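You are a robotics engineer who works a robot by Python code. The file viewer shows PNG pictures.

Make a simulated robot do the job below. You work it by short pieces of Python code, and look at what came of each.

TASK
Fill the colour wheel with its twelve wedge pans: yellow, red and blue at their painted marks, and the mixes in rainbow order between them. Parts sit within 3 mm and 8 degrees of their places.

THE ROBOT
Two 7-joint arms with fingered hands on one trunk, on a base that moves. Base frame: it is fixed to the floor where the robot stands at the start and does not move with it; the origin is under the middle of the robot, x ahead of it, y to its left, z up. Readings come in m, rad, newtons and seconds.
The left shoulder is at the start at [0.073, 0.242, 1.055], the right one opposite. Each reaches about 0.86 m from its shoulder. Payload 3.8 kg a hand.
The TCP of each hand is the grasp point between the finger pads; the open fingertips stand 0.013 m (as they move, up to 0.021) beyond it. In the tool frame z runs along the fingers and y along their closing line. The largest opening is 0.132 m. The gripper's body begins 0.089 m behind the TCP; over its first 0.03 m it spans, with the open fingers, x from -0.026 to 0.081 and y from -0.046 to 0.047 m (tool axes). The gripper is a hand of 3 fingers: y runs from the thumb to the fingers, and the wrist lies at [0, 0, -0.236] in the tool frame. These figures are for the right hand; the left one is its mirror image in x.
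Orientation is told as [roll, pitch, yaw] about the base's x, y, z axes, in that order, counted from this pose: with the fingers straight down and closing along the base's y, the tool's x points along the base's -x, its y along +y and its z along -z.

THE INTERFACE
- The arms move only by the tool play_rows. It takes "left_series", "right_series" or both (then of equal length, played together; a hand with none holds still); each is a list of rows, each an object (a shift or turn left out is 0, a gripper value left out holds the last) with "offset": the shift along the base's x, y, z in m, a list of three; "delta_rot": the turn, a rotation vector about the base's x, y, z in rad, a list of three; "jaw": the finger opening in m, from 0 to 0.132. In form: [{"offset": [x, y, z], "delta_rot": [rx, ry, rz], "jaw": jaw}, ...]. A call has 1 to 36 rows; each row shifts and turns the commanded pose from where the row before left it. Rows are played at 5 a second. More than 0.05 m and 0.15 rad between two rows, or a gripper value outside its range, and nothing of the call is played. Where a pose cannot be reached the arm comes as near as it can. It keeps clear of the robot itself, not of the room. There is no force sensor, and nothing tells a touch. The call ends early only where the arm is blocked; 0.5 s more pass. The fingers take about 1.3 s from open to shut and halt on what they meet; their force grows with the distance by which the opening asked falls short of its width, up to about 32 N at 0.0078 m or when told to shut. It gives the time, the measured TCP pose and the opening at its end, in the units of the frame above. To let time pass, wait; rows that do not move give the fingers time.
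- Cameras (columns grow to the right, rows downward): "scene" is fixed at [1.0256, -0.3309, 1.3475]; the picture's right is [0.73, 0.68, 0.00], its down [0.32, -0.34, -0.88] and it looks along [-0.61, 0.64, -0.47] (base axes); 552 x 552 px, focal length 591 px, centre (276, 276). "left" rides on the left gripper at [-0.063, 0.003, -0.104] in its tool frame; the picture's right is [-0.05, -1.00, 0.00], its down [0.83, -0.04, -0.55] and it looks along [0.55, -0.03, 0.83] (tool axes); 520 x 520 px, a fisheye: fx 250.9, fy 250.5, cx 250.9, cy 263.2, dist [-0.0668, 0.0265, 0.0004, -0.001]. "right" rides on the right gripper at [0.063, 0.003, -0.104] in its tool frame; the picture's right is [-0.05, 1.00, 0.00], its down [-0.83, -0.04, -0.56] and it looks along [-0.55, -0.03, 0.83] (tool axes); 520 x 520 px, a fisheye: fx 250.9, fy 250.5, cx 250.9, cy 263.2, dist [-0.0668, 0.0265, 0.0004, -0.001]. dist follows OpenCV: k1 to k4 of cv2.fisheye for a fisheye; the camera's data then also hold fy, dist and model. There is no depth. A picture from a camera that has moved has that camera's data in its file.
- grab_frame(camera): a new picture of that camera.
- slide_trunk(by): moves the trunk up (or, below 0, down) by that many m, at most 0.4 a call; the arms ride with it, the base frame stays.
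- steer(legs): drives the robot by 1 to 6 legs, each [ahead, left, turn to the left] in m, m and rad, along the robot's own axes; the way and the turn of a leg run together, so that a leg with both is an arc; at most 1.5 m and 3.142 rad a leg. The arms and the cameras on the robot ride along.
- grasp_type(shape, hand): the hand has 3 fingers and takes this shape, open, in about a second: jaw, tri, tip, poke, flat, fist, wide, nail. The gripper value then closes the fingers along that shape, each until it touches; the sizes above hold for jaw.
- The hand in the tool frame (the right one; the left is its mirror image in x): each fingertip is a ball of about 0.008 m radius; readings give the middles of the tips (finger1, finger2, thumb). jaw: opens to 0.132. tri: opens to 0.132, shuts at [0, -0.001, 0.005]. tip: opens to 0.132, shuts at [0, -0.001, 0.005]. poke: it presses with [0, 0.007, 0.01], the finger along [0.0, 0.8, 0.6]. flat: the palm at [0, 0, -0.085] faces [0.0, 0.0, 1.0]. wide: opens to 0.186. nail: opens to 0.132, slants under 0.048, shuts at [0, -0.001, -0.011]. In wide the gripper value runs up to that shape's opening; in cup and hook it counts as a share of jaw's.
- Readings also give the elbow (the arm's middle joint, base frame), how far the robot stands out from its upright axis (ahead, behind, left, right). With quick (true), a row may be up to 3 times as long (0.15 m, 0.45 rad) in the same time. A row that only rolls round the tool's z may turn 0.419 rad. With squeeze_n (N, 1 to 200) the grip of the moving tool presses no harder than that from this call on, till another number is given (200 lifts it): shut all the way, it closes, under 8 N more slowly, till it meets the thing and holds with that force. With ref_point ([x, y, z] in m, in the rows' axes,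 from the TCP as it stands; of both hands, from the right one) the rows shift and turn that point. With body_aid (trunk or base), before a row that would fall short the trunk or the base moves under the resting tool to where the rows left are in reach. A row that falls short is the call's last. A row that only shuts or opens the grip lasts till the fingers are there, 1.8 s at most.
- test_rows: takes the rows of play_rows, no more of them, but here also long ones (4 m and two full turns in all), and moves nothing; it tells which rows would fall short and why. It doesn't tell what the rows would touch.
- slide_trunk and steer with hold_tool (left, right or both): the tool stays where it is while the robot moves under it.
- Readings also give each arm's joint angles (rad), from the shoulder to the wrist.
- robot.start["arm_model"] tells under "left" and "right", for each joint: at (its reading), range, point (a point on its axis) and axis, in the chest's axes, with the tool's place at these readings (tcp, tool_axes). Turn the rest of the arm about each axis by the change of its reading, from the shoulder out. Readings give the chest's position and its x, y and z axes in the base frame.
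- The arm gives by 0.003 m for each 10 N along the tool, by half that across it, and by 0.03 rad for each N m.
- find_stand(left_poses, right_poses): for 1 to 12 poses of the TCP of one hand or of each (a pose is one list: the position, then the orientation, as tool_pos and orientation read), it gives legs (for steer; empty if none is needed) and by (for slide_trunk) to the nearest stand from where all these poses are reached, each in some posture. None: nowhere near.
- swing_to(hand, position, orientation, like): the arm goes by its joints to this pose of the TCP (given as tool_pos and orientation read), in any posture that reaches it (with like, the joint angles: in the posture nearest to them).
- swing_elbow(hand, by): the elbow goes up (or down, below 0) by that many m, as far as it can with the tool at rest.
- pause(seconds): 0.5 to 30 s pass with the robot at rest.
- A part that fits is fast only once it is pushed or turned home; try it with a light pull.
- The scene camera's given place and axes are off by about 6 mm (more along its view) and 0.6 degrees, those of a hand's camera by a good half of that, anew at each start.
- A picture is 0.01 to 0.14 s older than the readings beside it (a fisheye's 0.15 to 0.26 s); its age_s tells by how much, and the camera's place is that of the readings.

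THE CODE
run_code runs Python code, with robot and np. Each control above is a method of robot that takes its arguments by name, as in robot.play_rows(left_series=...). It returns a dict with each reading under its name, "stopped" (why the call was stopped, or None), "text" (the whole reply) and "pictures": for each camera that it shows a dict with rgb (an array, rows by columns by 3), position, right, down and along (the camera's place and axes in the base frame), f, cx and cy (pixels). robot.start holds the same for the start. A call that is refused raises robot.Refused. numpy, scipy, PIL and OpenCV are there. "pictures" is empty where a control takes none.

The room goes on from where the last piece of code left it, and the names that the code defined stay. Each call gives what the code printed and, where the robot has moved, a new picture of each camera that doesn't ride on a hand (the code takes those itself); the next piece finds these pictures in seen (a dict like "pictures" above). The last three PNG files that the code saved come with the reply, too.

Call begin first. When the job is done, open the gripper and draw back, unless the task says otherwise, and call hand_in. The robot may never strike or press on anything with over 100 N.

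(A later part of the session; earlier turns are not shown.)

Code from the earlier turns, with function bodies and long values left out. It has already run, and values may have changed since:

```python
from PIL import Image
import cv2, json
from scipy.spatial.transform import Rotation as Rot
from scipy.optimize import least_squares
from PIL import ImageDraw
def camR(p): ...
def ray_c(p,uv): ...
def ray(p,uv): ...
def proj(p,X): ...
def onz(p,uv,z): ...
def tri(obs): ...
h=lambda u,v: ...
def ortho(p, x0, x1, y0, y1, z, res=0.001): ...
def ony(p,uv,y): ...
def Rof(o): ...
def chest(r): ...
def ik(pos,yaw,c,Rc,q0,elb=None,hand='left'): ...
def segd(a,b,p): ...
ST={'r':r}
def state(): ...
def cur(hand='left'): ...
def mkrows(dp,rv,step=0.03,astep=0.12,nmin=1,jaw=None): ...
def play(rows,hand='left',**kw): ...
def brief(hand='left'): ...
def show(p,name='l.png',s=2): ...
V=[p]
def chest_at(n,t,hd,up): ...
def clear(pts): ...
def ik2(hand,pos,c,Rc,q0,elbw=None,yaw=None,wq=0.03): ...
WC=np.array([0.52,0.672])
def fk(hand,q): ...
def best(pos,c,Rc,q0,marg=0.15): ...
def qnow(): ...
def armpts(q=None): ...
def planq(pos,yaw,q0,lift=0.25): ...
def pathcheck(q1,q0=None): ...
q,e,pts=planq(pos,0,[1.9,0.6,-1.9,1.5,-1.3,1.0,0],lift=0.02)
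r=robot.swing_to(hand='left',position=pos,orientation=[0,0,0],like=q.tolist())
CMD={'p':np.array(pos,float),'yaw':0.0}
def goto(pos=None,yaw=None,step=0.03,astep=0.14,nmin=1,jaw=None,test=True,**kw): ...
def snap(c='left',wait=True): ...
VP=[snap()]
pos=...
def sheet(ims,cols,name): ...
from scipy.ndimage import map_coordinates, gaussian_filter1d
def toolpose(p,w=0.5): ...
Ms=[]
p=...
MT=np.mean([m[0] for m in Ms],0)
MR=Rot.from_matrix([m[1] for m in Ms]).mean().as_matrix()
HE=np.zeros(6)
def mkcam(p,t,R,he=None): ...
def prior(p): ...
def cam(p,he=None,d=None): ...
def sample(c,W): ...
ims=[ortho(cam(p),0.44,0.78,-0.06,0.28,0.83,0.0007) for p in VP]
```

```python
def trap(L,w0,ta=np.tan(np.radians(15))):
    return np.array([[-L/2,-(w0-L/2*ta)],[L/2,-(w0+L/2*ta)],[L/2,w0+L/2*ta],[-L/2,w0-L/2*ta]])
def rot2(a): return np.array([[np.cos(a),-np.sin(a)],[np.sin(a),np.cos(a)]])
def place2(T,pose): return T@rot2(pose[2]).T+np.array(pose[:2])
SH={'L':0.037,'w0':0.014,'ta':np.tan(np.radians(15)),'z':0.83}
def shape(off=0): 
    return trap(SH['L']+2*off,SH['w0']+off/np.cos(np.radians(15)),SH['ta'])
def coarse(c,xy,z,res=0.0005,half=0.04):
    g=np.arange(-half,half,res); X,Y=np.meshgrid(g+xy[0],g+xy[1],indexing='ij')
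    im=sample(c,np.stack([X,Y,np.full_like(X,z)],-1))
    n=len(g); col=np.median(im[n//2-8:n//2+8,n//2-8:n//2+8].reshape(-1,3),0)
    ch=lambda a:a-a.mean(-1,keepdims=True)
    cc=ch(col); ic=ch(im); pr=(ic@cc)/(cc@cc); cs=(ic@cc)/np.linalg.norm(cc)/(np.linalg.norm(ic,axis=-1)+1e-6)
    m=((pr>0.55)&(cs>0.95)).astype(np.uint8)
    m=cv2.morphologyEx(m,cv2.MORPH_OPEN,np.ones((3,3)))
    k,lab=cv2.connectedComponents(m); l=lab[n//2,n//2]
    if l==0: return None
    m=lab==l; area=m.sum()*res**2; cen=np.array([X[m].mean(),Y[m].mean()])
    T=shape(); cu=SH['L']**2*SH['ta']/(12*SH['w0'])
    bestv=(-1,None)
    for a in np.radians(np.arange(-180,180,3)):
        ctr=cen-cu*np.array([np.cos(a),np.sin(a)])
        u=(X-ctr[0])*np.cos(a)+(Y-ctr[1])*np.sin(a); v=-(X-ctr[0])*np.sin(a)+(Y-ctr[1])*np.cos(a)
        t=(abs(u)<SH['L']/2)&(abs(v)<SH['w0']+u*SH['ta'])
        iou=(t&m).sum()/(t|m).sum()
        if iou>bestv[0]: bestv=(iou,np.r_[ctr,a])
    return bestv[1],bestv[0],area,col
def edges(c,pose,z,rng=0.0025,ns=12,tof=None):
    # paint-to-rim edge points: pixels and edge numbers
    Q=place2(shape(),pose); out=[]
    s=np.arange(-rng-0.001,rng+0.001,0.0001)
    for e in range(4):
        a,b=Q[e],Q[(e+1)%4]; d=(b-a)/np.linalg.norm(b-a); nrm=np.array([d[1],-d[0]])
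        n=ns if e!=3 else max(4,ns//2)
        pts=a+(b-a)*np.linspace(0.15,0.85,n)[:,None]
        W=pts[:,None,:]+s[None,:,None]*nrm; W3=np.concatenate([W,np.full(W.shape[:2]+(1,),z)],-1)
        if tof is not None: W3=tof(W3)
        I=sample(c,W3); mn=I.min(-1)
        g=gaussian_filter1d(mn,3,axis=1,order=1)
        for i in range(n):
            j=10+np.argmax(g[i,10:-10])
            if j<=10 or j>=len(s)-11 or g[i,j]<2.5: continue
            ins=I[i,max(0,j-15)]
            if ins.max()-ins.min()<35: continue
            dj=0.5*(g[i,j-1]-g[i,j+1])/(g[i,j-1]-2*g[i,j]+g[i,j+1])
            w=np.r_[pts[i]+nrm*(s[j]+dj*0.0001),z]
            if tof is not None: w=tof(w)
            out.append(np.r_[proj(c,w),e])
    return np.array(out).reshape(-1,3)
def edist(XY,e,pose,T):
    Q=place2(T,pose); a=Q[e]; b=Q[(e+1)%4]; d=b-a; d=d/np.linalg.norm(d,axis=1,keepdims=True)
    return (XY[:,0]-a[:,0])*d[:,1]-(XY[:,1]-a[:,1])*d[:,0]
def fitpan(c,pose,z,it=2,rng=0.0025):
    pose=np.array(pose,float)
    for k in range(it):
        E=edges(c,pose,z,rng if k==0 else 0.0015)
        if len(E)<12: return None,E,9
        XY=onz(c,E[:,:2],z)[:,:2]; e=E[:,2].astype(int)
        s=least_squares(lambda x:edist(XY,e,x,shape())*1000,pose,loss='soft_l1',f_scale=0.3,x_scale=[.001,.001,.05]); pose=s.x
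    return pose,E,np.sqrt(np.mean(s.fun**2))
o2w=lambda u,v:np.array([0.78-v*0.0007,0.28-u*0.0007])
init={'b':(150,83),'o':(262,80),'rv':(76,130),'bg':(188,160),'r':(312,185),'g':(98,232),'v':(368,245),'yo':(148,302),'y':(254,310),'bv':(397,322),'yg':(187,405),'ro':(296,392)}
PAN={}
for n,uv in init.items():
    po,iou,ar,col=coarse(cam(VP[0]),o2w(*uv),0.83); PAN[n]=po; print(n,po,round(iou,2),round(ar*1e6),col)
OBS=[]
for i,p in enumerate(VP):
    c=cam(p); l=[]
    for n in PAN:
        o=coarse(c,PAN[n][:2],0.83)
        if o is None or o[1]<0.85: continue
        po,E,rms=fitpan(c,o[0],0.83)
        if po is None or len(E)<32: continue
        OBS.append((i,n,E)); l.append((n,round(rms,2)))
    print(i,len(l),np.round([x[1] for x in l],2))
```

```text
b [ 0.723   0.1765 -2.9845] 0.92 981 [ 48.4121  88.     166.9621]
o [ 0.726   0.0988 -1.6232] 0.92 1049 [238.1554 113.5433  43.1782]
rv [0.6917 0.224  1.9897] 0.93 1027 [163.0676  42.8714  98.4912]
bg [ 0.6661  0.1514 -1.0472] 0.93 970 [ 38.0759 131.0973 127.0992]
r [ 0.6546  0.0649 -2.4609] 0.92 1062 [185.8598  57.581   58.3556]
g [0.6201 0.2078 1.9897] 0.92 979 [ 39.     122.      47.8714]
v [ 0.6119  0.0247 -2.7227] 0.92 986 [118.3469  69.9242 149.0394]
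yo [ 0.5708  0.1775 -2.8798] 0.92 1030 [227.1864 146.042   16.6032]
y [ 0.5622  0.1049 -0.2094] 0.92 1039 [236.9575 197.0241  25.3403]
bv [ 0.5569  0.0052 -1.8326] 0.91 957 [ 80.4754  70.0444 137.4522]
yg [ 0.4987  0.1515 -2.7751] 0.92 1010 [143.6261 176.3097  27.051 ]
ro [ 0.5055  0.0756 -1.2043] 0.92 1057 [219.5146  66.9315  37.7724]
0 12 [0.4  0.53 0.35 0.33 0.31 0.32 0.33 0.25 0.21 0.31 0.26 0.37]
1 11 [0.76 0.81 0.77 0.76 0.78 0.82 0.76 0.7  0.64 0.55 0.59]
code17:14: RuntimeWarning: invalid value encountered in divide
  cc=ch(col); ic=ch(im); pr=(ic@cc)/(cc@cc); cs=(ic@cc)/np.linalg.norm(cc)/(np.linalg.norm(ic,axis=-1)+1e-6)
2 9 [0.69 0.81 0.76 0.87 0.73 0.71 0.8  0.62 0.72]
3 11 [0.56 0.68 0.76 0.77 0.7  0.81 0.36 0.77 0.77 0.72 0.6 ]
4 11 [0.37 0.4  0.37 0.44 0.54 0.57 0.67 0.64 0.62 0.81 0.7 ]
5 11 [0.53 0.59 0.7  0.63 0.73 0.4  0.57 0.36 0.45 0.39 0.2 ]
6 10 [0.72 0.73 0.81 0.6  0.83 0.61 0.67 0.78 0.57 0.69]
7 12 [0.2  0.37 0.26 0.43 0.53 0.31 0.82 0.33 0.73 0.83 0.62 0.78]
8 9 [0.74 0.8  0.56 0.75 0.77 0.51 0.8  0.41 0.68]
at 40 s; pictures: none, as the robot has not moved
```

```python
names=list(PAN)
def unpack(x):
    return x[:6],x[6:10],x[10:46].reshape(12,3),x[46:].reshape(-1,6)
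RC={}
def res(x):
    he,sh,pp,dv=unpack(x); T=trap(sh[0],sh[1],sh[2]); o=[]
    cs=[cam(p,he,dv[i]) for i,p in enumerate(VP)]; Rs=[camR(c) for c in cs]
    for k,(i,n,E) in enumerate(OBS):
        if k not in RC: RC[k]=ray_c(cs[i],E[:,:2])
        d=RC[k]@Rs[i].T; pos=cs[i]['position']; XY=(pos+d*((sh[3]-pos[2])/d[:,2])[:,None])[:,:2]
        o.append(edist(XY,E[:,2].astype(int),pp[names.index(n)],T)/0.0005)
    o.append((dv[:,:3]/0.0006).ravel()); o.append((dv[:,3:]/0.002).ravel()); o.append(he[:3]/0.005); o.append(he[3:]/0.008)
    return np.concatenate(o)
x0=np.r_[np.zeros(6),SH['L'],SH['w0'],SH['ta'],0.83,np.array([PAN[n] for n in names]).ravel(),np.zeros(6*len(VP))]
s=least_squares(res,x0,loss='soft_l1',x_scale=0.001,max_nfev=30)
he,sh,pp,dv=unpack(s.x)
cov=np.linalg.inv(s.jac.T@s.jac); sd=np.sqrt(np.diag(cov))
print('he',he,sd[:6]);print('shape',sh*1000,sd[6:10]*1000,np.degrees(np.arctan(sh[2])));print(dv*1000); print('rms mm',np.sqrt(np.mean(s.fun[:-60]**2))*0.5, np.median(abs(s.fun[:-60]))*.5)
for n,a in zip(names,pp): print(n,a,np.degrees(a[2]))
for i,p in enumerate(VP):
    t,R=prior(p); print((t+dv[i,:3]-p['cmd'][0])*1000,(t+dv[i,:3]-toolpose(p)[0])*1000, Rot.from_matrix(Rot.from_rotvec(dv[i,3:]).as_matrix()@R@Rof([0,0,p['cmd'][1]]).T).as_rotvec()*1000)
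```

```text
he [ 0.0086  0.0005  0.0002 -0.0009  0.0009  0.0012] [0.0007 0.0005 0.005  0.0009 0.0041 0.0061]
shape [ 33.7339  14.022  270.804  839.9096] [0.5535 0.2302 1.5638 5.6846] 15.152501802081938
[[-0.1805  0.2957 -1.7215  1.1532  1.0162  0.1488]
 [-0.1242 -0.1953 -0.0508 -0.0209 -0.681  -0.1466]
 [ 2.2006  1.2457  0.0778  0.651  -1.7313 -0.4093]
 [ 0.4291 -1.148   0.5932  0.699  -1.508  -0.9756]
 [-1.2919 -2.3745  0.1002  1.6286  1.0775  0.2416]
 [ 0.5719  0.0578 -1.6928 -0.7137  1.182   0.3008]
 [ 0.6246  1.0585  0.0796  1.1406 -0.3276 -0.1858]
 [-0.4378  0.3565  1.283   3.0962  0.997  -0.2604]
 [-2.4142 -0.5192 -0.0376  1.3521  0.5491  1.3983]]
rms mm 0.2190898900219658 0.12500054010555933
b [ 0.711   0.1743 -2.9837] -170.9559122501279
o [ 0.714   0.0999 -1.6484] -94.44617000853668
rv [0.6813 0.2196 2.0096] 115.14135672292448
bg [ 0.6571  0.15   -1.045 ] -59.87249600362619
r [ 0.6456  0.0675 -2.4693] -141.478531253962
g [0.6129 0.2043 1.9763] 113.23553875522384
v [ 0.605   0.0293 -2.703 ] -154.87225967752204
yo [ 0.5659  0.1752 -2.8922] -165.7113315694632
y [ 0.558   0.1058 -0.1804] -10.33814131204325
bv [ 0.5525  0.0105 -1.8564] -106.36555679839722
yg [ 0.4971  0.1503 -2.7586] -158.05418346074077
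ro [ 0.5038  0.0777 -1.2029] -68.9207272927156
[ 0.1695 -0.2043 -2.4215] [-0.5305  0.7957 -1.0215] [ 1.1574  5.0179 -2.8489]
[ 0.4758 -0.1453  0.7492] [-0.7242 -0.2453 -0.8508] [-0.0136  3.319  -3.1467]
[ 2.5506  1.7957 -0.1222] [1.8506 0.6957 0.2778] [ 0.6604  2.2697 -3.4079]
[ 0.5291 -1.648   0.3932] [ 0.3291 -0.648   0.7932] [0.2835 2.9445 0.0216]
[-1.2419 -1.7745  0.0002] [-1.3419 -2.9745  0.2002] [-1.2592  2.3661  0.2427]
[ 0.7219 -0.2422 -1.0928] [ 0.4219  0.3578 -2.2928] [3.7346 0.7095 2.3023]
[ 0.1746  0.9585 -0.3204] [1.0746 1.1585 0.4796] [ 0.5718 -1.6236  1.8139]
[-1.0878  0.1565  0.633 ] [0.2122 0.5565 1.933 ] [-2.4934  2.654   0.7524]
[-2.5642 -0.2692 -0.2876] [-2.2642 -0.7692  0.2124] [ 1.3513  0.5511 -1.6017]
at 40 s; pictures: none, as the robot has not moved
```

```python
def res(x):
    he,sh,pp,dv=unpack(x); T=trap(sh[0],sh[1],sh[2]); o=[]
    cs=[cam(p,he,dv[i]) for i,p in enumerate(VP)]; Rs=[camR(c) for c in cs]
    for k,(i,n,E) in enumerate(OBS):
        if k not in RC: RC[k]=ray_c(cs[i],E[:,:2])
        d=RC[k]@Rs[i].T; pos=cs[i]['position']; rr=((sh[3]-pos[2])/d[:,2]); XY=(pos+d*rr[:,None])[:,:2]
        e=edist(XY,E[:,2].astype(int),pp[names.index(n)],T)/(rr/250)/0.5
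        o.append(np.sign(e)*np.sqrt(2*(np.sqrt(1+e*e)-1)))
    o.append((dv[:,:3]/0.0006).ravel()); o.append((dv[:,3:]/0.002).ravel()); o.append(he[:3]/0.004); o.append(he[3:]/0.007)
    return np.concatenate(o)
s=least_squares(res,x0,x_scale=0.001,max_nfev=30)
he,sh,pp,dv=unpack(s.x)
cov=np.linalg.inv(s.jac.T@s.jac); sd=np.sqrt(np.diag(cov))
print('he',he,sd[:6]);print('shape',sh*1000,sd[6:10]*1000,np.degrees(np.arctan(sh[2])));print(dv*1000); print('rms px',np.sqrt(np.mean(s.fun[:-60]**2))*0.5, np.median(abs(s.fun[:-60]))*.5)
for n,a in zip(names,pp): print(n,a,np.degrees(a[2]))
for i,p in enumerate(VP):
    t,R=prior(p); tp=p['position']-R@np.array([-0.063,0.003,-0.104])
    print((t+dv[i,:3]-p['cmd'][0])*1000,(t+dv[i,:3]-toolpose(p)[0])*1000,(t+dv[i,:3]-tp)*1000, Rot.from_matrix(Rot.from_rotvec(dv[i,3:]).as_matrix()@R@Rof([0,0,p['cmd'][1]]).T).as_rotvec()*1000)
```

```text
he [ 0.007   0.0007  0.0001 -0.0007 -0.0015  0.005 ] [0.0003 0.0003 0.004  0.0008 0.0026 0.0039]
shape [ 35.0895  14.6131 270.7452 833.0394] [0.1665 0.0692 1.2232 4.0967] 15.149362858191699
[[ 0.0704  0.3765  0.8043  1.3954  0.6642  0.0739]
 [ 0.174  -0.105  -0.5179  0.2644 -0.9584 -0.2389]
 [ 0.0669  0.1121 -0.4221  0.8293 -1.732  -0.4193]
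 [ 0.5624 -0.3759  0.1331  0.9212 -1.5615 -1.0862]
 [-1.0417 -0.8038  0.3953  1.7956  1.3535  0.1941]
 [ 0.6447 -0.3956 -0.2602 -0.7795  1.0262  0.2635]
 [ 0.3224  0.7586 -0.4249  1.4994 -0.3746 -0.2343]
 [-0.596   0.385   0.8142  3.2146  1.0698 -0.2987]
 [-0.2001  0.0507 -0.521   1.7595  0.3575  1.3325]]
rms px 0.23132156638164286 0.145352492757914
b [ 0.7154  0.1767 -2.9883] -171.21777029670915
o [ 0.7181  0.0993 -1.6532] -94.72108719772439
rv [0.6847 0.224  2.0053] 114.89287017570923
bg [ 0.6592  0.1517 -1.0495] -60.133920082182
r [ 0.6469  0.066  -2.4739] -141.7416005885905
g [0.6136 0.2083 1.9722] 112.99729629597037
v [ 0.6044  0.0264 -2.7073] -155.1143700003635
yo [ 0.5646  0.1783 -2.8968] -165.9765742467419
y [ 0.556   0.1062 -0.1849] -10.593498750584995
bv [ 0.5499  0.0072 -1.8604] -106.5937657359791
yg [ 0.493   0.1528 -2.7631] -158.31604321014964
ro [ 0.4995  0.0773 -1.207 ] -69.15406797324982
[ 0.4204 -0.1235  0.1043] [-0.2796  0.8765  1.5043] [-0.0554  0.0863  1.1515] [ 1.4003  4.6663 -2.9233]
[ 0.774  -0.055   0.2821] [-0.426  -0.155  -1.3179] [-0.3018 -0.9453  0.2293] [ 0.2723  3.042  -3.2384]
[ 0.4169  0.6621 -0.6221] [-0.2831 -0.4379 -0.2221] [0.2411 0.0718 1.0251] [ 0.8387  2.2692 -3.4177]
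[ 0.6624 -0.8759 -0.0669] [0.4624 0.1241 0.3331] [0.3981 1.1932 1.2181] [ 0.506   2.8909 -0.0885]
[-0.9917 -0.2038  0.2953] [-1.0917 -1.4038  0.4953] [-0.4398  0.8385  0.2408] [-1.0922  2.6422  0.1957]
[ 0.7947 -0.6956  0.3398] [ 0.4947 -0.0956 -0.8602] [-0.0491  0.0379  1.2968] [3.6686 0.5537 2.2654]
[-0.1276  0.6586 -0.8249] [ 0.7724  0.8586 -0.0249] [-1.0225  0.0376  0.441 ] [ 0.9305 -1.671   1.7651]
[-1.246   0.185   0.1642] [0.054  0.585  1.4642] [-0.8579  1.3563  0.8864] [-2.3749  2.7268  0.7144]
[-0.3501  0.3007 -0.771 ] [-0.0501 -0.1993 -0.271 ] [-1.541  -0.7005  0.229 ] [ 1.7589  0.3601 -1.6675]
at 40 s; pictures: none, as the robot has not moved
```

```python
HE=he.copy(); SH.update(L=sh[0],w0=sh[1],ta=np.tan(np.radians(15)),z=sh[3]); PAN={n:a.copy() for n,a in zip(names,pp)}
goto([0.60,0.10,0.93],0)
for rv,dp in [([0,-0.55,0],[0,0,-0.01]),([0,0.35,0],[0,0,0]),([0.45,0,0],[0,-0.02,0.0]),([-0.4,0,0],[0,0.02,0.0])]:
    rows=mkrows(dp,rv); tx=robot.test_rows(left_series=rows)['text']; print(tx)
    if 'every row' not in tx: continue
    play(rows); p=snap(); p['cmd']=(CMD['p']+dp,0); VP.append(p); brief()
    play(mkrows(-np.array(dp),-np.array(rv)))
sheet([p['rgb'] for p in VP[9:]],2,'s.png')
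```

```text
every row is in reach
left fingertips at the last pose, as now bent (base frame): [[0.613, 0.174, 0.923], [0.592, 0.174, 0.91], [0.602, 0.025, 0.917]]
t 44.5 pos [0.6007, 0.0985, 0.9204] ori [-0.001, -0.549, 0.0] w 0.1316 q [2.133, 0.75, -2.068, 2.131, -2.072, 1.059, 0.606] elb [0.5004, 0.3209, 1.3176] chest [0.1183, 0.0836, 1.173]
every row is in reach
left fingertips at the last pose, as now bent (base frame): [[0.61, 0.174, 0.922], [0.587, 0.174, 0.93], [0.598, 0.025, 0.927]]
t 47.4 pos [0.6009, 0.1001, 0.9307] ori [-0.004, 0.354, 0.0] w 0.1316 q [1.881, 0.738, -1.798, 1.339, -0.913, 1.386, -0.599] elb [0.5217, 0.331, 1.251] chest [0.1183, 0.0836, 1.173]
every row is in reach
left fingertips at the last pose, as now bent (base frame): [[0.612, 0.149, 0.958], [0.588, 0.149, 0.958], [0.6, 0.014, 0.894]]
t 50.3 pos [0.6014, 0.0807, 0.9308] ori [0.448, -0.001, 0.004] w 0.1316 q [2.084, 0.428, -1.988, 1.363, -1.143, 1.463, -0.244] elb [0.5012, 0.2208, 1.2845] chest [0.1186, 0.0835, 1.1726]
every row is in reach
left fingertips at the last pose, as now bent (base frame): [[0.612, 0.186, 0.897], [0.588, 0.186, 0.897], [0.6, 0.049, 0.956]]
t 53.1 pos [0.6017, 0.1197, 0.9301] ori [-0.402, 0.0, 0.0] w 0.1316 q [1.894, 1.145, -1.857, 1.894, -1.182, 0.744, -0.482] elb [0.4766, 0.4537, 1.2763] chest [0.1184, 0.0835, 1.1728]
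at 54 s; pictures: scene, s.png
```

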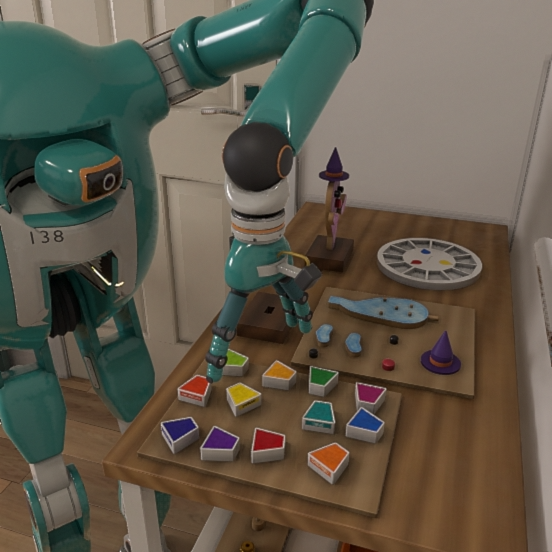

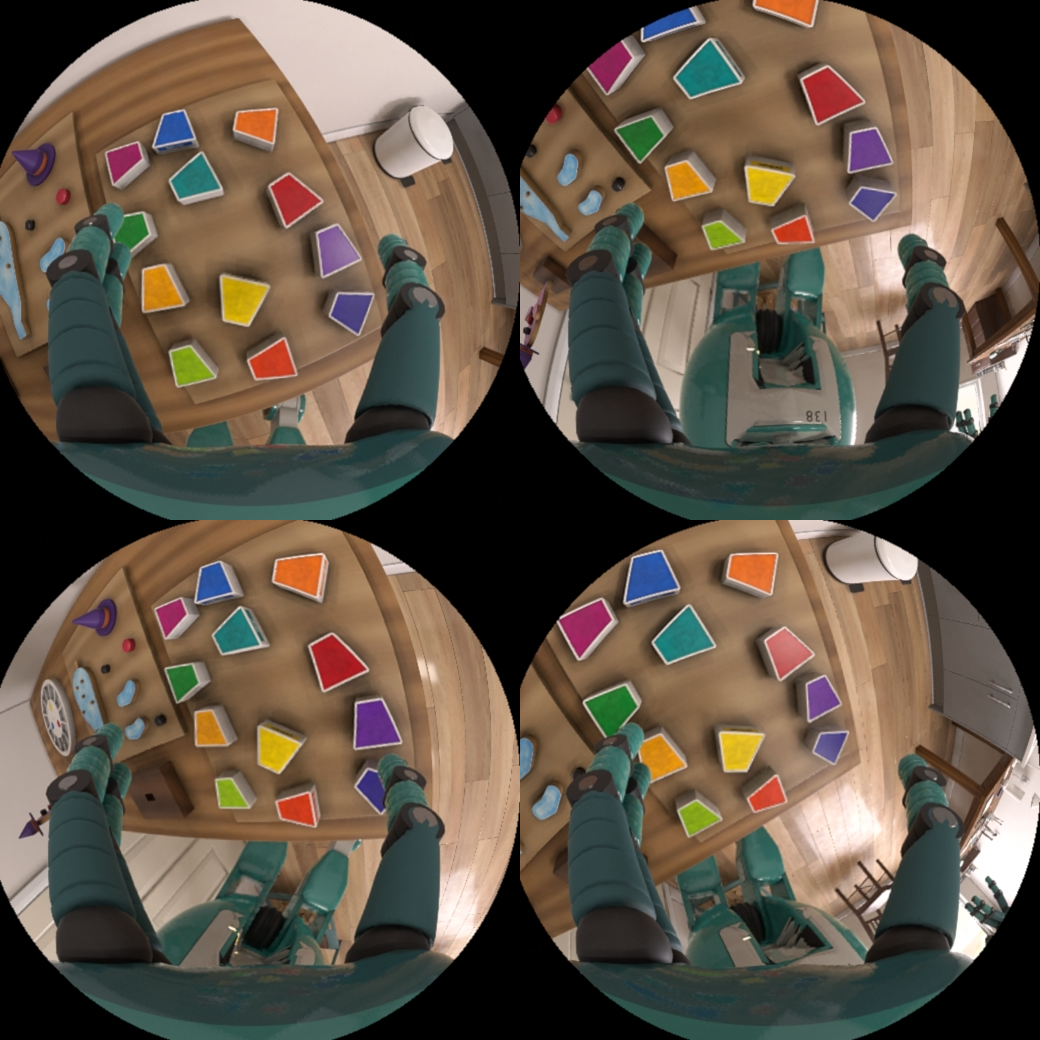

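```python
def prior(p):
    pm,Rm=toolpose(p); pc,yc=p['cmd']
    Rp=camR(p)@MR.T; R=Rot.from_matrix([Rm,Rp]).mean().as_matrix()
    tp=p['position']-Rp@np.array([-0.063,0.003,-0.1035])
    return (pm+tp+pc)/3,R
for p in VP: p.pop('_pr',None)
_prior=prior
def prior(p):
    if '_pr' not in p: p['_pr']=_prior(p)
    return p['_pr']
OBS=[]; RC={}
for i,p in enumerate(VP):
    c=cam(p); l=[]
    for n in PAN:
        o=coarse(c,PAN[n][:2],SH['z'])
        if o is None or o[1]<0.86: continue
        po,E,rms=fitpan(c,o[0],SH['z'])
        if po is None or len(E)<32: continue
        OBS.append((i,n,E)); l.append((n,round(rms,2)))
    print(i,len(l),np.round([x[1] for x in l],2))
x0=np.r_[HE,SH['L'],SH['w0'],SH['ta'],SH['z'],np.array([PAN[n] for n in names]).ravel(),np.zeros(6*len(VP))]
s=least_squares(res,x0,x_scale=0.001,max_nfev=20)
he,sh,pp,dv=unpack(s.x)
cov=np.linalg.inv(s.jac.T@s.jac); sd=np.sqrt(np.diag(cov))
print('he',he,sd[:6]);print('shape',sh*1000,sd[6:10]*1000,np.degrees(np.arctan(sh[2])));print(dv*1000)
HE=he.copy(); SH.update(L=sh[0],w0=sh[1],z=sh[3]); PAN={n:a.copy() for n,a in zip(names,pp)}; DV=dv.copy()
for n,a in PAN.items(): print(n,a)
def overlay(c,polys,ctr,half=40,s=8):
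    u,v=np.round(ctr).astype(int); im=Image.fromarray(c['rgb']).crop((u-half,v-half,u+half,v+half)).resize((2*half*s,2*half*s),Image.BICUBIC)
    d=ImageDraw.Draw(im)
    for W,col in polys:
        W=np.array(W); W=np.vstack([np.linspace(W[i],W[(i+1)%len(W)],6) for i in range(len(W))])
        q=(proj(c,W)-[u-half,v-half]+0.5)*s; d.line([tuple(x) for x in q],fill=col,width=1)
    return np.array(im)
z3=lambda Q,z:np.c_[Q,np.full(len(Q),z)]
ims=[]
for i,n in [(2,'yo'),(3,'o'),(7,'rv'),(6,'g'),(8,'g'),(2,'y')]:
    c=cam(VP[i],HE,DV[i]); Q=place2(shape(0.0016),PAN[n])
    ims.append(overlay(c,[(z3(Q,SH['z']),'cyan'),(z3(Q,SH['z']-0.02),'magenta')],proj(c,np.r_[PAN[n][:2],SH['z']-.01]),half=40,s=6))
sheet(ims,3,'s.png')
```

```text
0 12 [0.2  0.2  0.21 0.17 0.2  0.29 0.31 0.48 0.53 0.38 0.64 0.61]
1 11 [0.14 0.23 0.11 0.12 0.18 0.18 0.16 0.15 0.18 0.24 0.39]
2 9 [0.08 0.13 0.1  0.25 0.14 0.11 0.15 0.2  0.14]
3 11 [0.15 0.16 0.07 0.08 0.11 0.12 0.23 0.09 0.26 0.34 0.23]
4 11 [0.28 0.43 0.16 0.09 0.33 0.09 0.24 0.1  0.16 0.17 0.14]
5 11 [0.15 0.14 0.12 0.15 0.12 0.18 0.14 0.3  0.34 0.18 0.39]
6 10 [0.12 0.12 0.15 0.23 0.21 0.26 0.13 0.14 0.32 0.19]
7 12 [0.44 0.29 0.55 0.11 0.15 0.33 0.18 0.21 0.16 0.15 0.13 0.08]
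8 9 [0.08 0.18 0.2  0.11 0.19 0.22 0.2  0.3  0.14]
9 11 [0.4  0.31 0.33 0.19 0.2  0.14 0.23 0.24 0.17 0.21 0.21]
10 9 [0.1  0.09 0.17 0.17 0.33 0.35 0.33 0.48 0.4 ]
11 11 [0.29 0.17 0.36 0.16 0.11 0.39 0.12 0.62 0.49 0.63 0.41]
12 11 [0.1  0.15 0.1  0.08 0.15 0.15 0.31 0.44 0.41 0.42 0.56]
he [ 0.0069  0.0004  0.0056 -0.0008 -0.0019  0.0049] [0.0003 0.0002 0.0009 0.0006 0.0013 0.0019]
shape [ 34.9893  14.6284 269.7659 827.1126] [0.158  0.0661 1.0803 0.7744] 15.097071388032942
[[ 0.3319  0.2625  0.6141  0.4309  1.1284  0.1296]
 [ 0.1133 -0.4364 -0.5781  0.0655 -0.2146  0.1744]
 [ 0.1944 -0.0172 -0.2728  0.7431 -1.1381 -0.5564]
 [ 0.4701 -0.0788  0.1552  1.0538 -0.1455  0.1752]
 [-0.7006 -0.6682  0.0973  1.7192  1.9287  0.9563]
 [ 0.4868 -0.4985 -0.0605 -0.2147  1.534  -0.3532]
 [ 0.2133  0.411  -0.4484  1.4318  1.1814 -0.2014]
 [-0.3145  0.2741  0.4696  2.5411  2.5369  0.1851]
 [-0.1671 -0.173  -0.692   1.4131  1.3239  0.6665]
 [-0.2744  0.1958 -0.0489  1.9766 -1.1776 -1.6593]
 [-0.5873  0.5128  0.0611  0.2364  0.0091 -0.9044]
 [-0.1629  0.1253  0.0524  0.6453  0.0232 -0.0463]
 [ 0.4009  0.0947  0.6528 -0.2863  1.0662  1.3553]]
b [ 0.7156  0.1765 -2.9894]
o [ 0.7184  0.099  -1.6539]
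rv [0.6849 0.224  2.0032]
bg [ 0.6595  0.1515 -1.0489]
r [ 0.6471  0.0657 -2.4736]
g [0.6138 0.2083 1.9732]
v [ 0.6046  0.0261 -2.7061]
yo [ 0.5647  0.1781 -2.8988]
y [ 0.5562  0.106  -0.1844]
bv [ 0.5499  0.0068 -1.8615]
yg [ 0.4928  0.1526 -2.7621]
ro [ 0.4995  0.0769 -1.2069]
at 54 s; pictures: s.png
```

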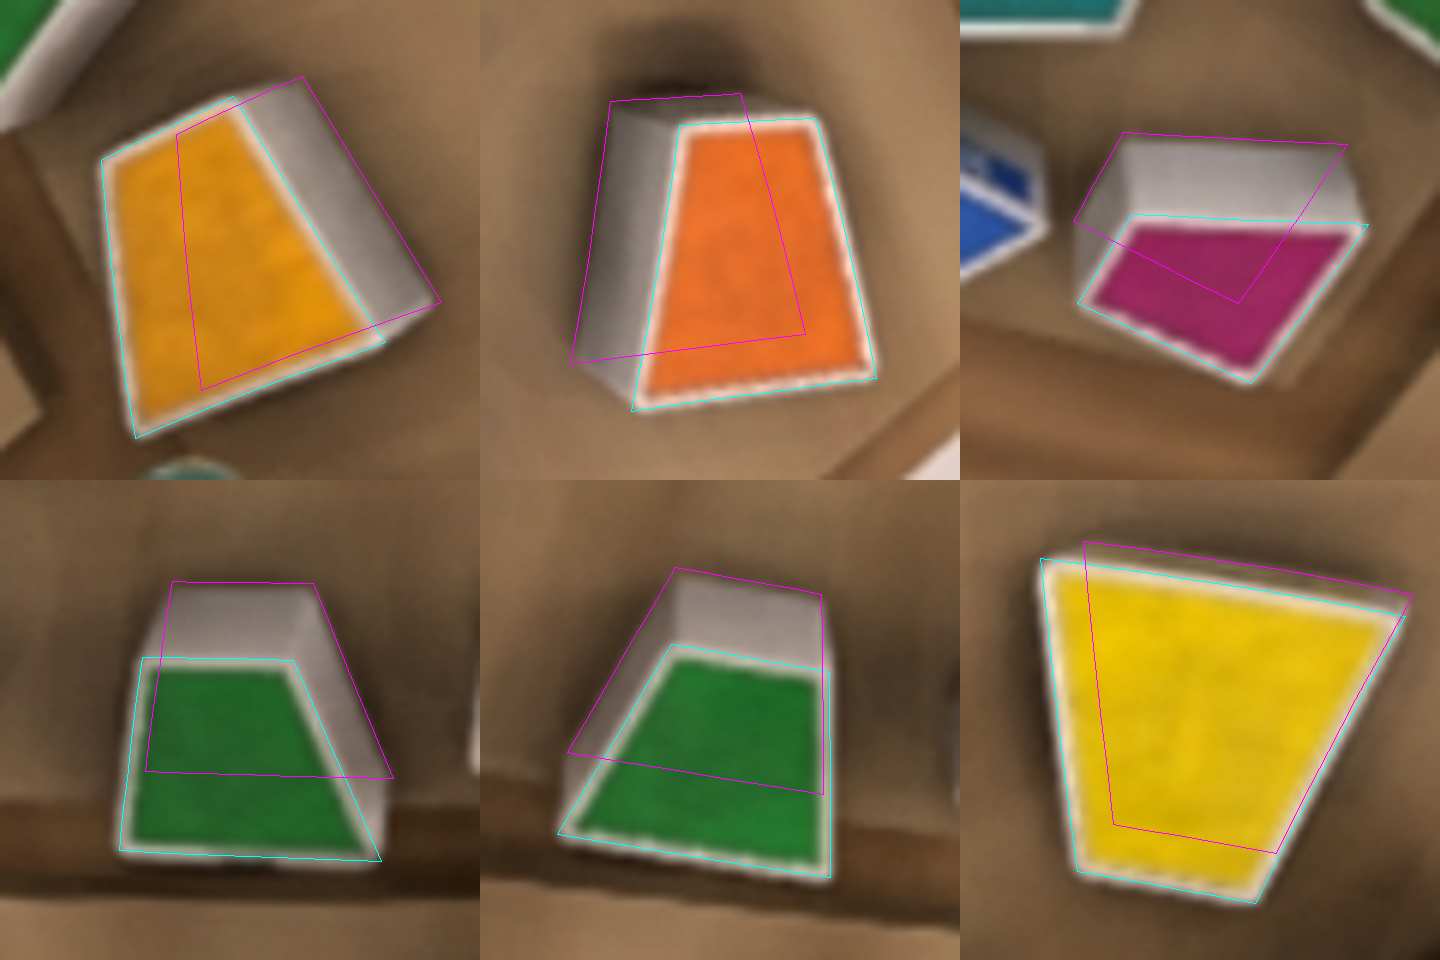

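```python
def clr():
    p_,R_,pts=armpts(); return round(clear(pts),3)
goto([0.62,0.25,0.97],0,jaw=0.056); brief(); print(clr(),ST['r']['left_fingertips'])
goto([0.62,0.42,0.97],0); brief(); print(clr())
goto([0.58,0.57,0.97],0); brief(); print(clr())
p=snap(); show(p); VW=[p]
```

```text
t 56.0 pos [0.6199, 0.25, 0.9708] ori [0.001, -0.001, -0.002] w 0.0572 q [2.075, 1.244, -1.972, 1.848, -1.232, 1.161, -0.545] elb [0.4525, 0.4698, 1.3142] chest [0.1184, 0.0837, 1.1728]
0.264 [[-0.0117, 0.0344, 0.005], [0.0113, 0.0349, 0.0052], [-0.0001, -0.0387, 0.0042]]
t 57.7 pos [0.6176, 0.4213, 0.9699] ori [0.001, -0.001, 0.0] w 0.0559 q [1.997, 1.618, -1.998, 1.796, -1.281, 1.241, -0.949] elb [0.3716, 0.5645, 1.2942] chest [0.1174, 0.0831, 1.1738]
0.232
t 59.2 pos [0.5781, 0.5701, 0.9719] ori [0.001, -0.001, 0.0] w 0.056 q [1.908, 1.902, -1.974, 1.672, -1.299, 1.304, -1.342] elb [0.289, 0.6079, 1.2794] chest [0.1172, 0.0832, 1.1738]
0.216
at 60 s; pictures: scene, l.png
```

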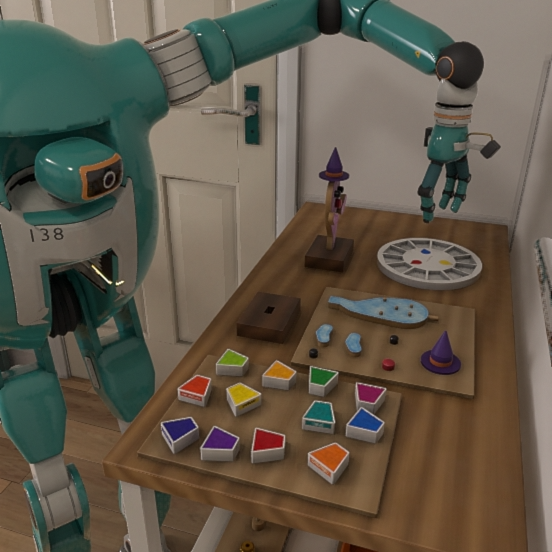

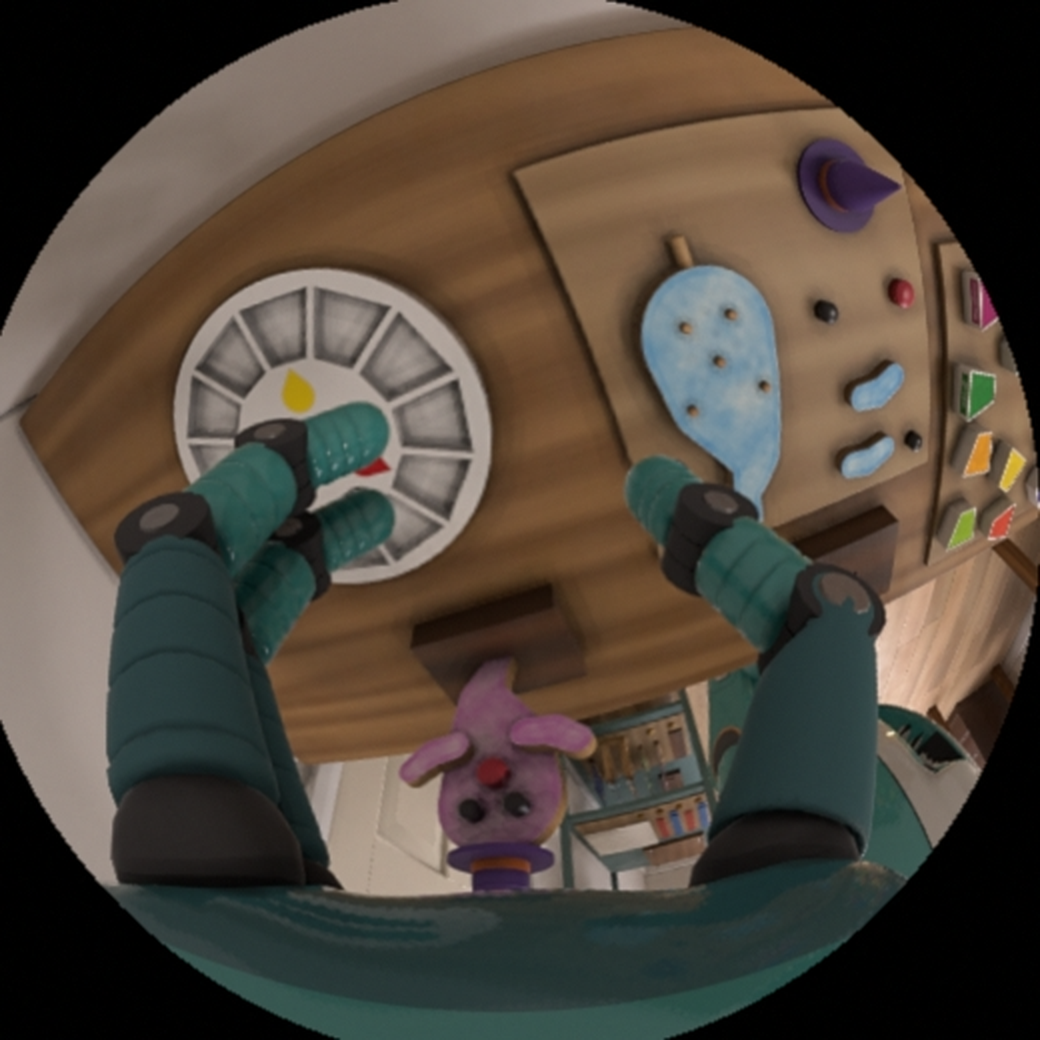

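```python
for pos,yaw in [([0.52,0.672,0.94],0),([0.51,0.672,0.89],0),([0.52,0.66,0.88],1.3),([0.53,0.672,0.88],2.6),([0.52,0.68,0.90],3.9)]:
    goto(pos,None,jaw=0.13); goto(None,yaw); p=snap(); VW.append(p); brief(); print(clr())
    if clr()<0.125: break
sheet([p['rgb'] for p in VW],3,'s.png')
```

```text
t 61.9 pos [0.5203, 0.6697, 0.9401] ori [0.002, -0.001, 0.0] w 0.1284 q [1.789, 2.058, -2.023, 1.564, -1.267, 1.218, -1.649] elb [0.2403, 0.62, 1.2682] chest [0.1174, 0.083, 1.1738]
0.205
t 63.5 pos [0.5113, 0.6719, 0.8908] ori [0.002, -0.003, 0.0] w 0.1284 q [1.698, 2.012, -2.115, 1.573, -1.223, 1.035, -1.669] elb [0.2537, 0.6193, 1.2684] chest [0.1174, 0.083, 1.1738]
0.18
t 66.0 pos [0.5197, 0.6593, 0.8808] ori [0.001, -0.003, 1.302] w 0.1284 q [1.581, 1.969, -2.023, 1.583, -1.21, 0.998, -0.33] elb [0.2665, 0.6164, 1.2687] chest [0.1174, 0.083, 1.1738]
0.175
t 68.5 pos [0.5288, 0.6727, 0.8811] ori [0.002, 0.0, 2.596] w 0.1284 q [1.487, 1.932, -1.943, 1.506, -1.155, 1.007, 0.908] elb [0.2775, 0.6116, 1.2637] chest [0.1174, 0.083, 1.1738]
0.181
t 71.1 pos [0.5189, 0.6799, 0.901] ori [-0.002, 0.001, -2.382] w 0.1284 q [1.396, 1.986, -1.813, 1.522, -1.155, 1.054, 2.189] elb [0.2635, 0.6145, 1.274] chest [0.1174, 0.083, 1.1738]
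0.191
at 71 s; pictures: scene, s.png
```

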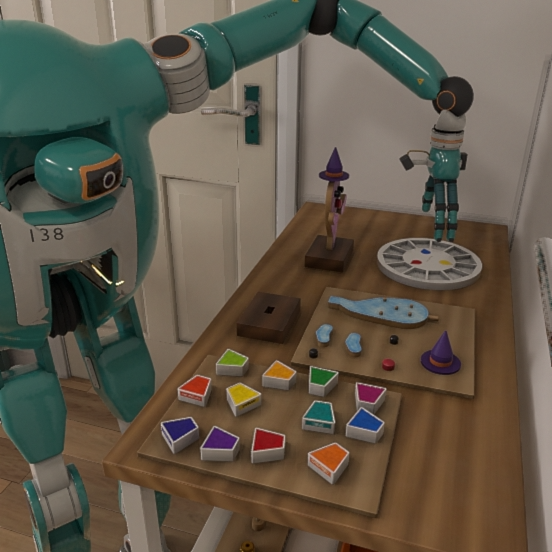

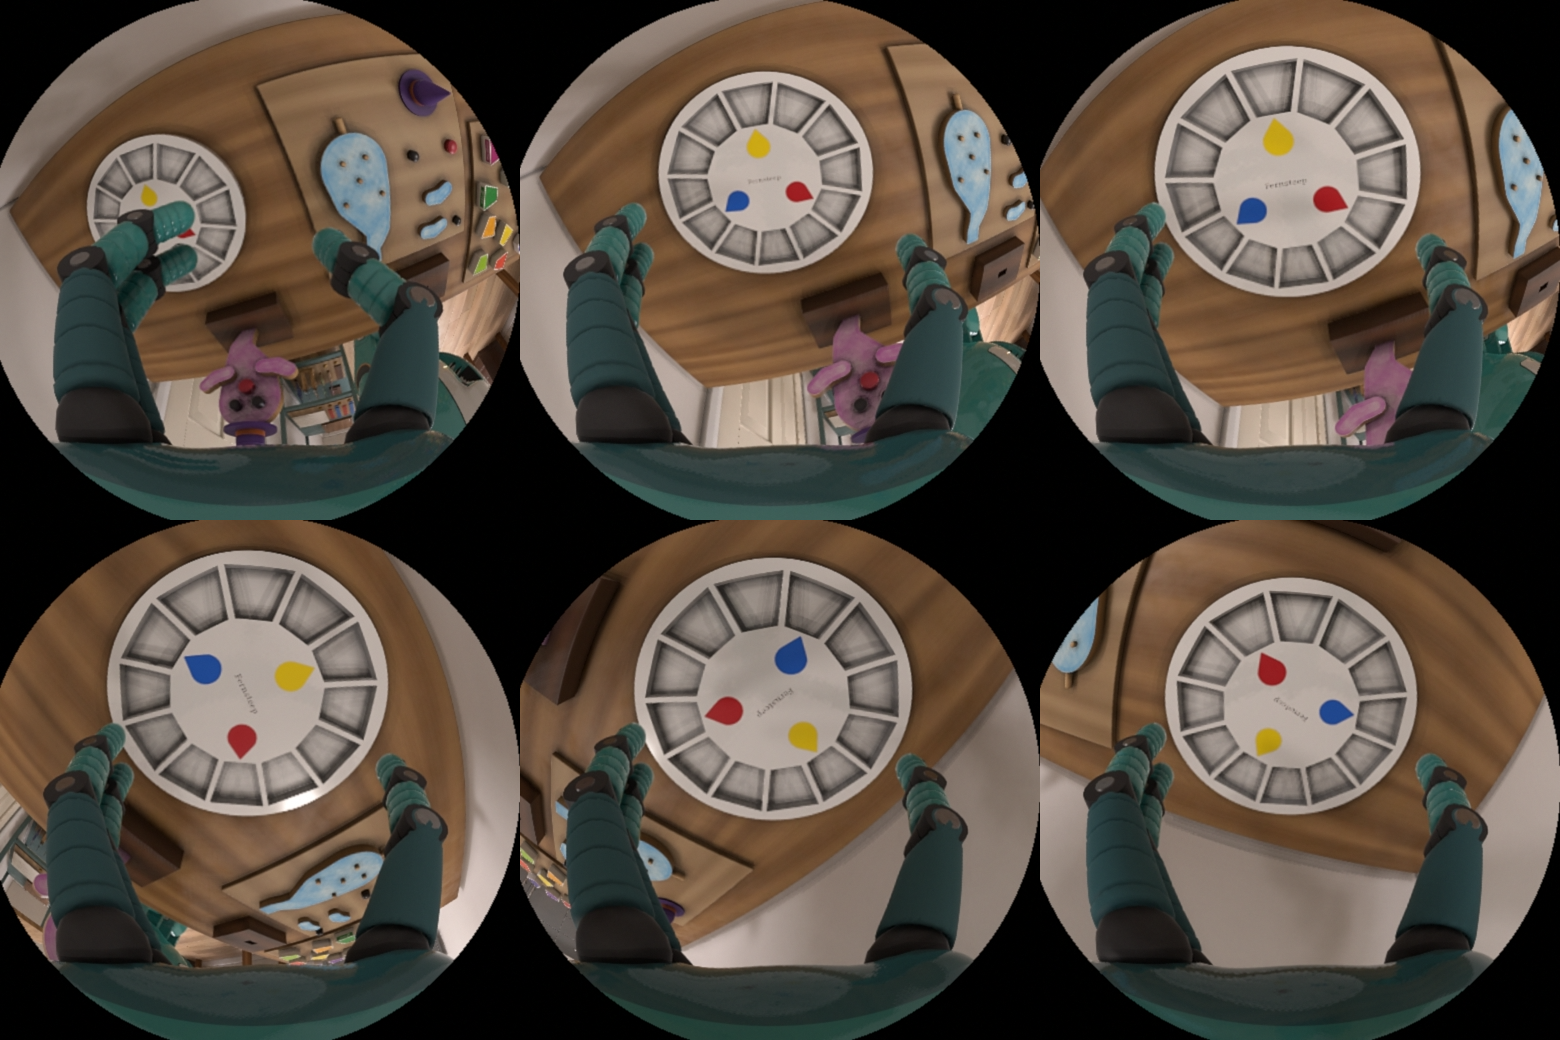

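```python
def markpos(c,z,ctr):
    g=np.arange(-0.05,0.05,0.0003); X,Y=np.meshgrid(g+ctr[0],g+ctr[1],indexing='ij')
    im=sample(c,np.stack([X,Y,np.full_like(X,z)],-1)); R_,G_,B_=im[...,0],im[...,1],im[...,2]; ins=np.hypot(X-ctr[0],Y-ctr[1])<0.048
    o={}
    for n,m in {'y':(G_-B_>75),'r':(R_-G_>60),'b':(B_-R_>35)}.items():
        m=m&ins; o[n]=np.r_[X[m].mean(),Y[m].mean(),z]
    return o
ob={n:[] for n in 'yrb'}
for p in VW[1:]:
    c=cam(p); o=markpos(c,0.815,WC)
    for n in o: ob[n].append((c,proj(c,o[n])))
MK={n:tri(ob[n]) for n in ob}
for n in MK: print(n,MK[n])
ctr=np.mean([MK[n][0] for n in MK],0); print(ctr,[np.degrees(np.arctan2(*(MK[n][0]-ctr)[[1,0]])) for n in MK])
ims=[ortho(cam(p),ctr[0]-.11,ctr[0]+.11,ctr[1]-.11,ctr[1]+.11,ctr[2],0.0003) for p in VW[2:]]
sheet(ims,2,'s.png')
```

```text
y (array([0.5515, 0.6847, 0.8148]), [array([ 0.6, -0.3]), array([-0.6, -0.1]), array([0.1, 0.5]), array([-0.1, -0.1]), array([0.6, 0.1])])
r (array([0.5085, 0.6462, 0.8148]), [array([ 0.6, -0.2]), array([-0.9, -0.2]), array([0.2, 0.4]), array([-0.2, -0. ]), array([0.6, 0.1])])
b (array([0.4974, 0.7019, 0.8151]), [array([ 0.4, -0.1]), array([-0.5, -0.3]), array([0. , 0.4]), array([-0.2, -0.2]), array([0.4, 0.3])])
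[0.5192 0.6776 0.8149] [np.float64(12.33192870211562), np.float64(-108.68794009532563), np.float64(131.8146666360092)]
at 71 s; pictures: s.png
```

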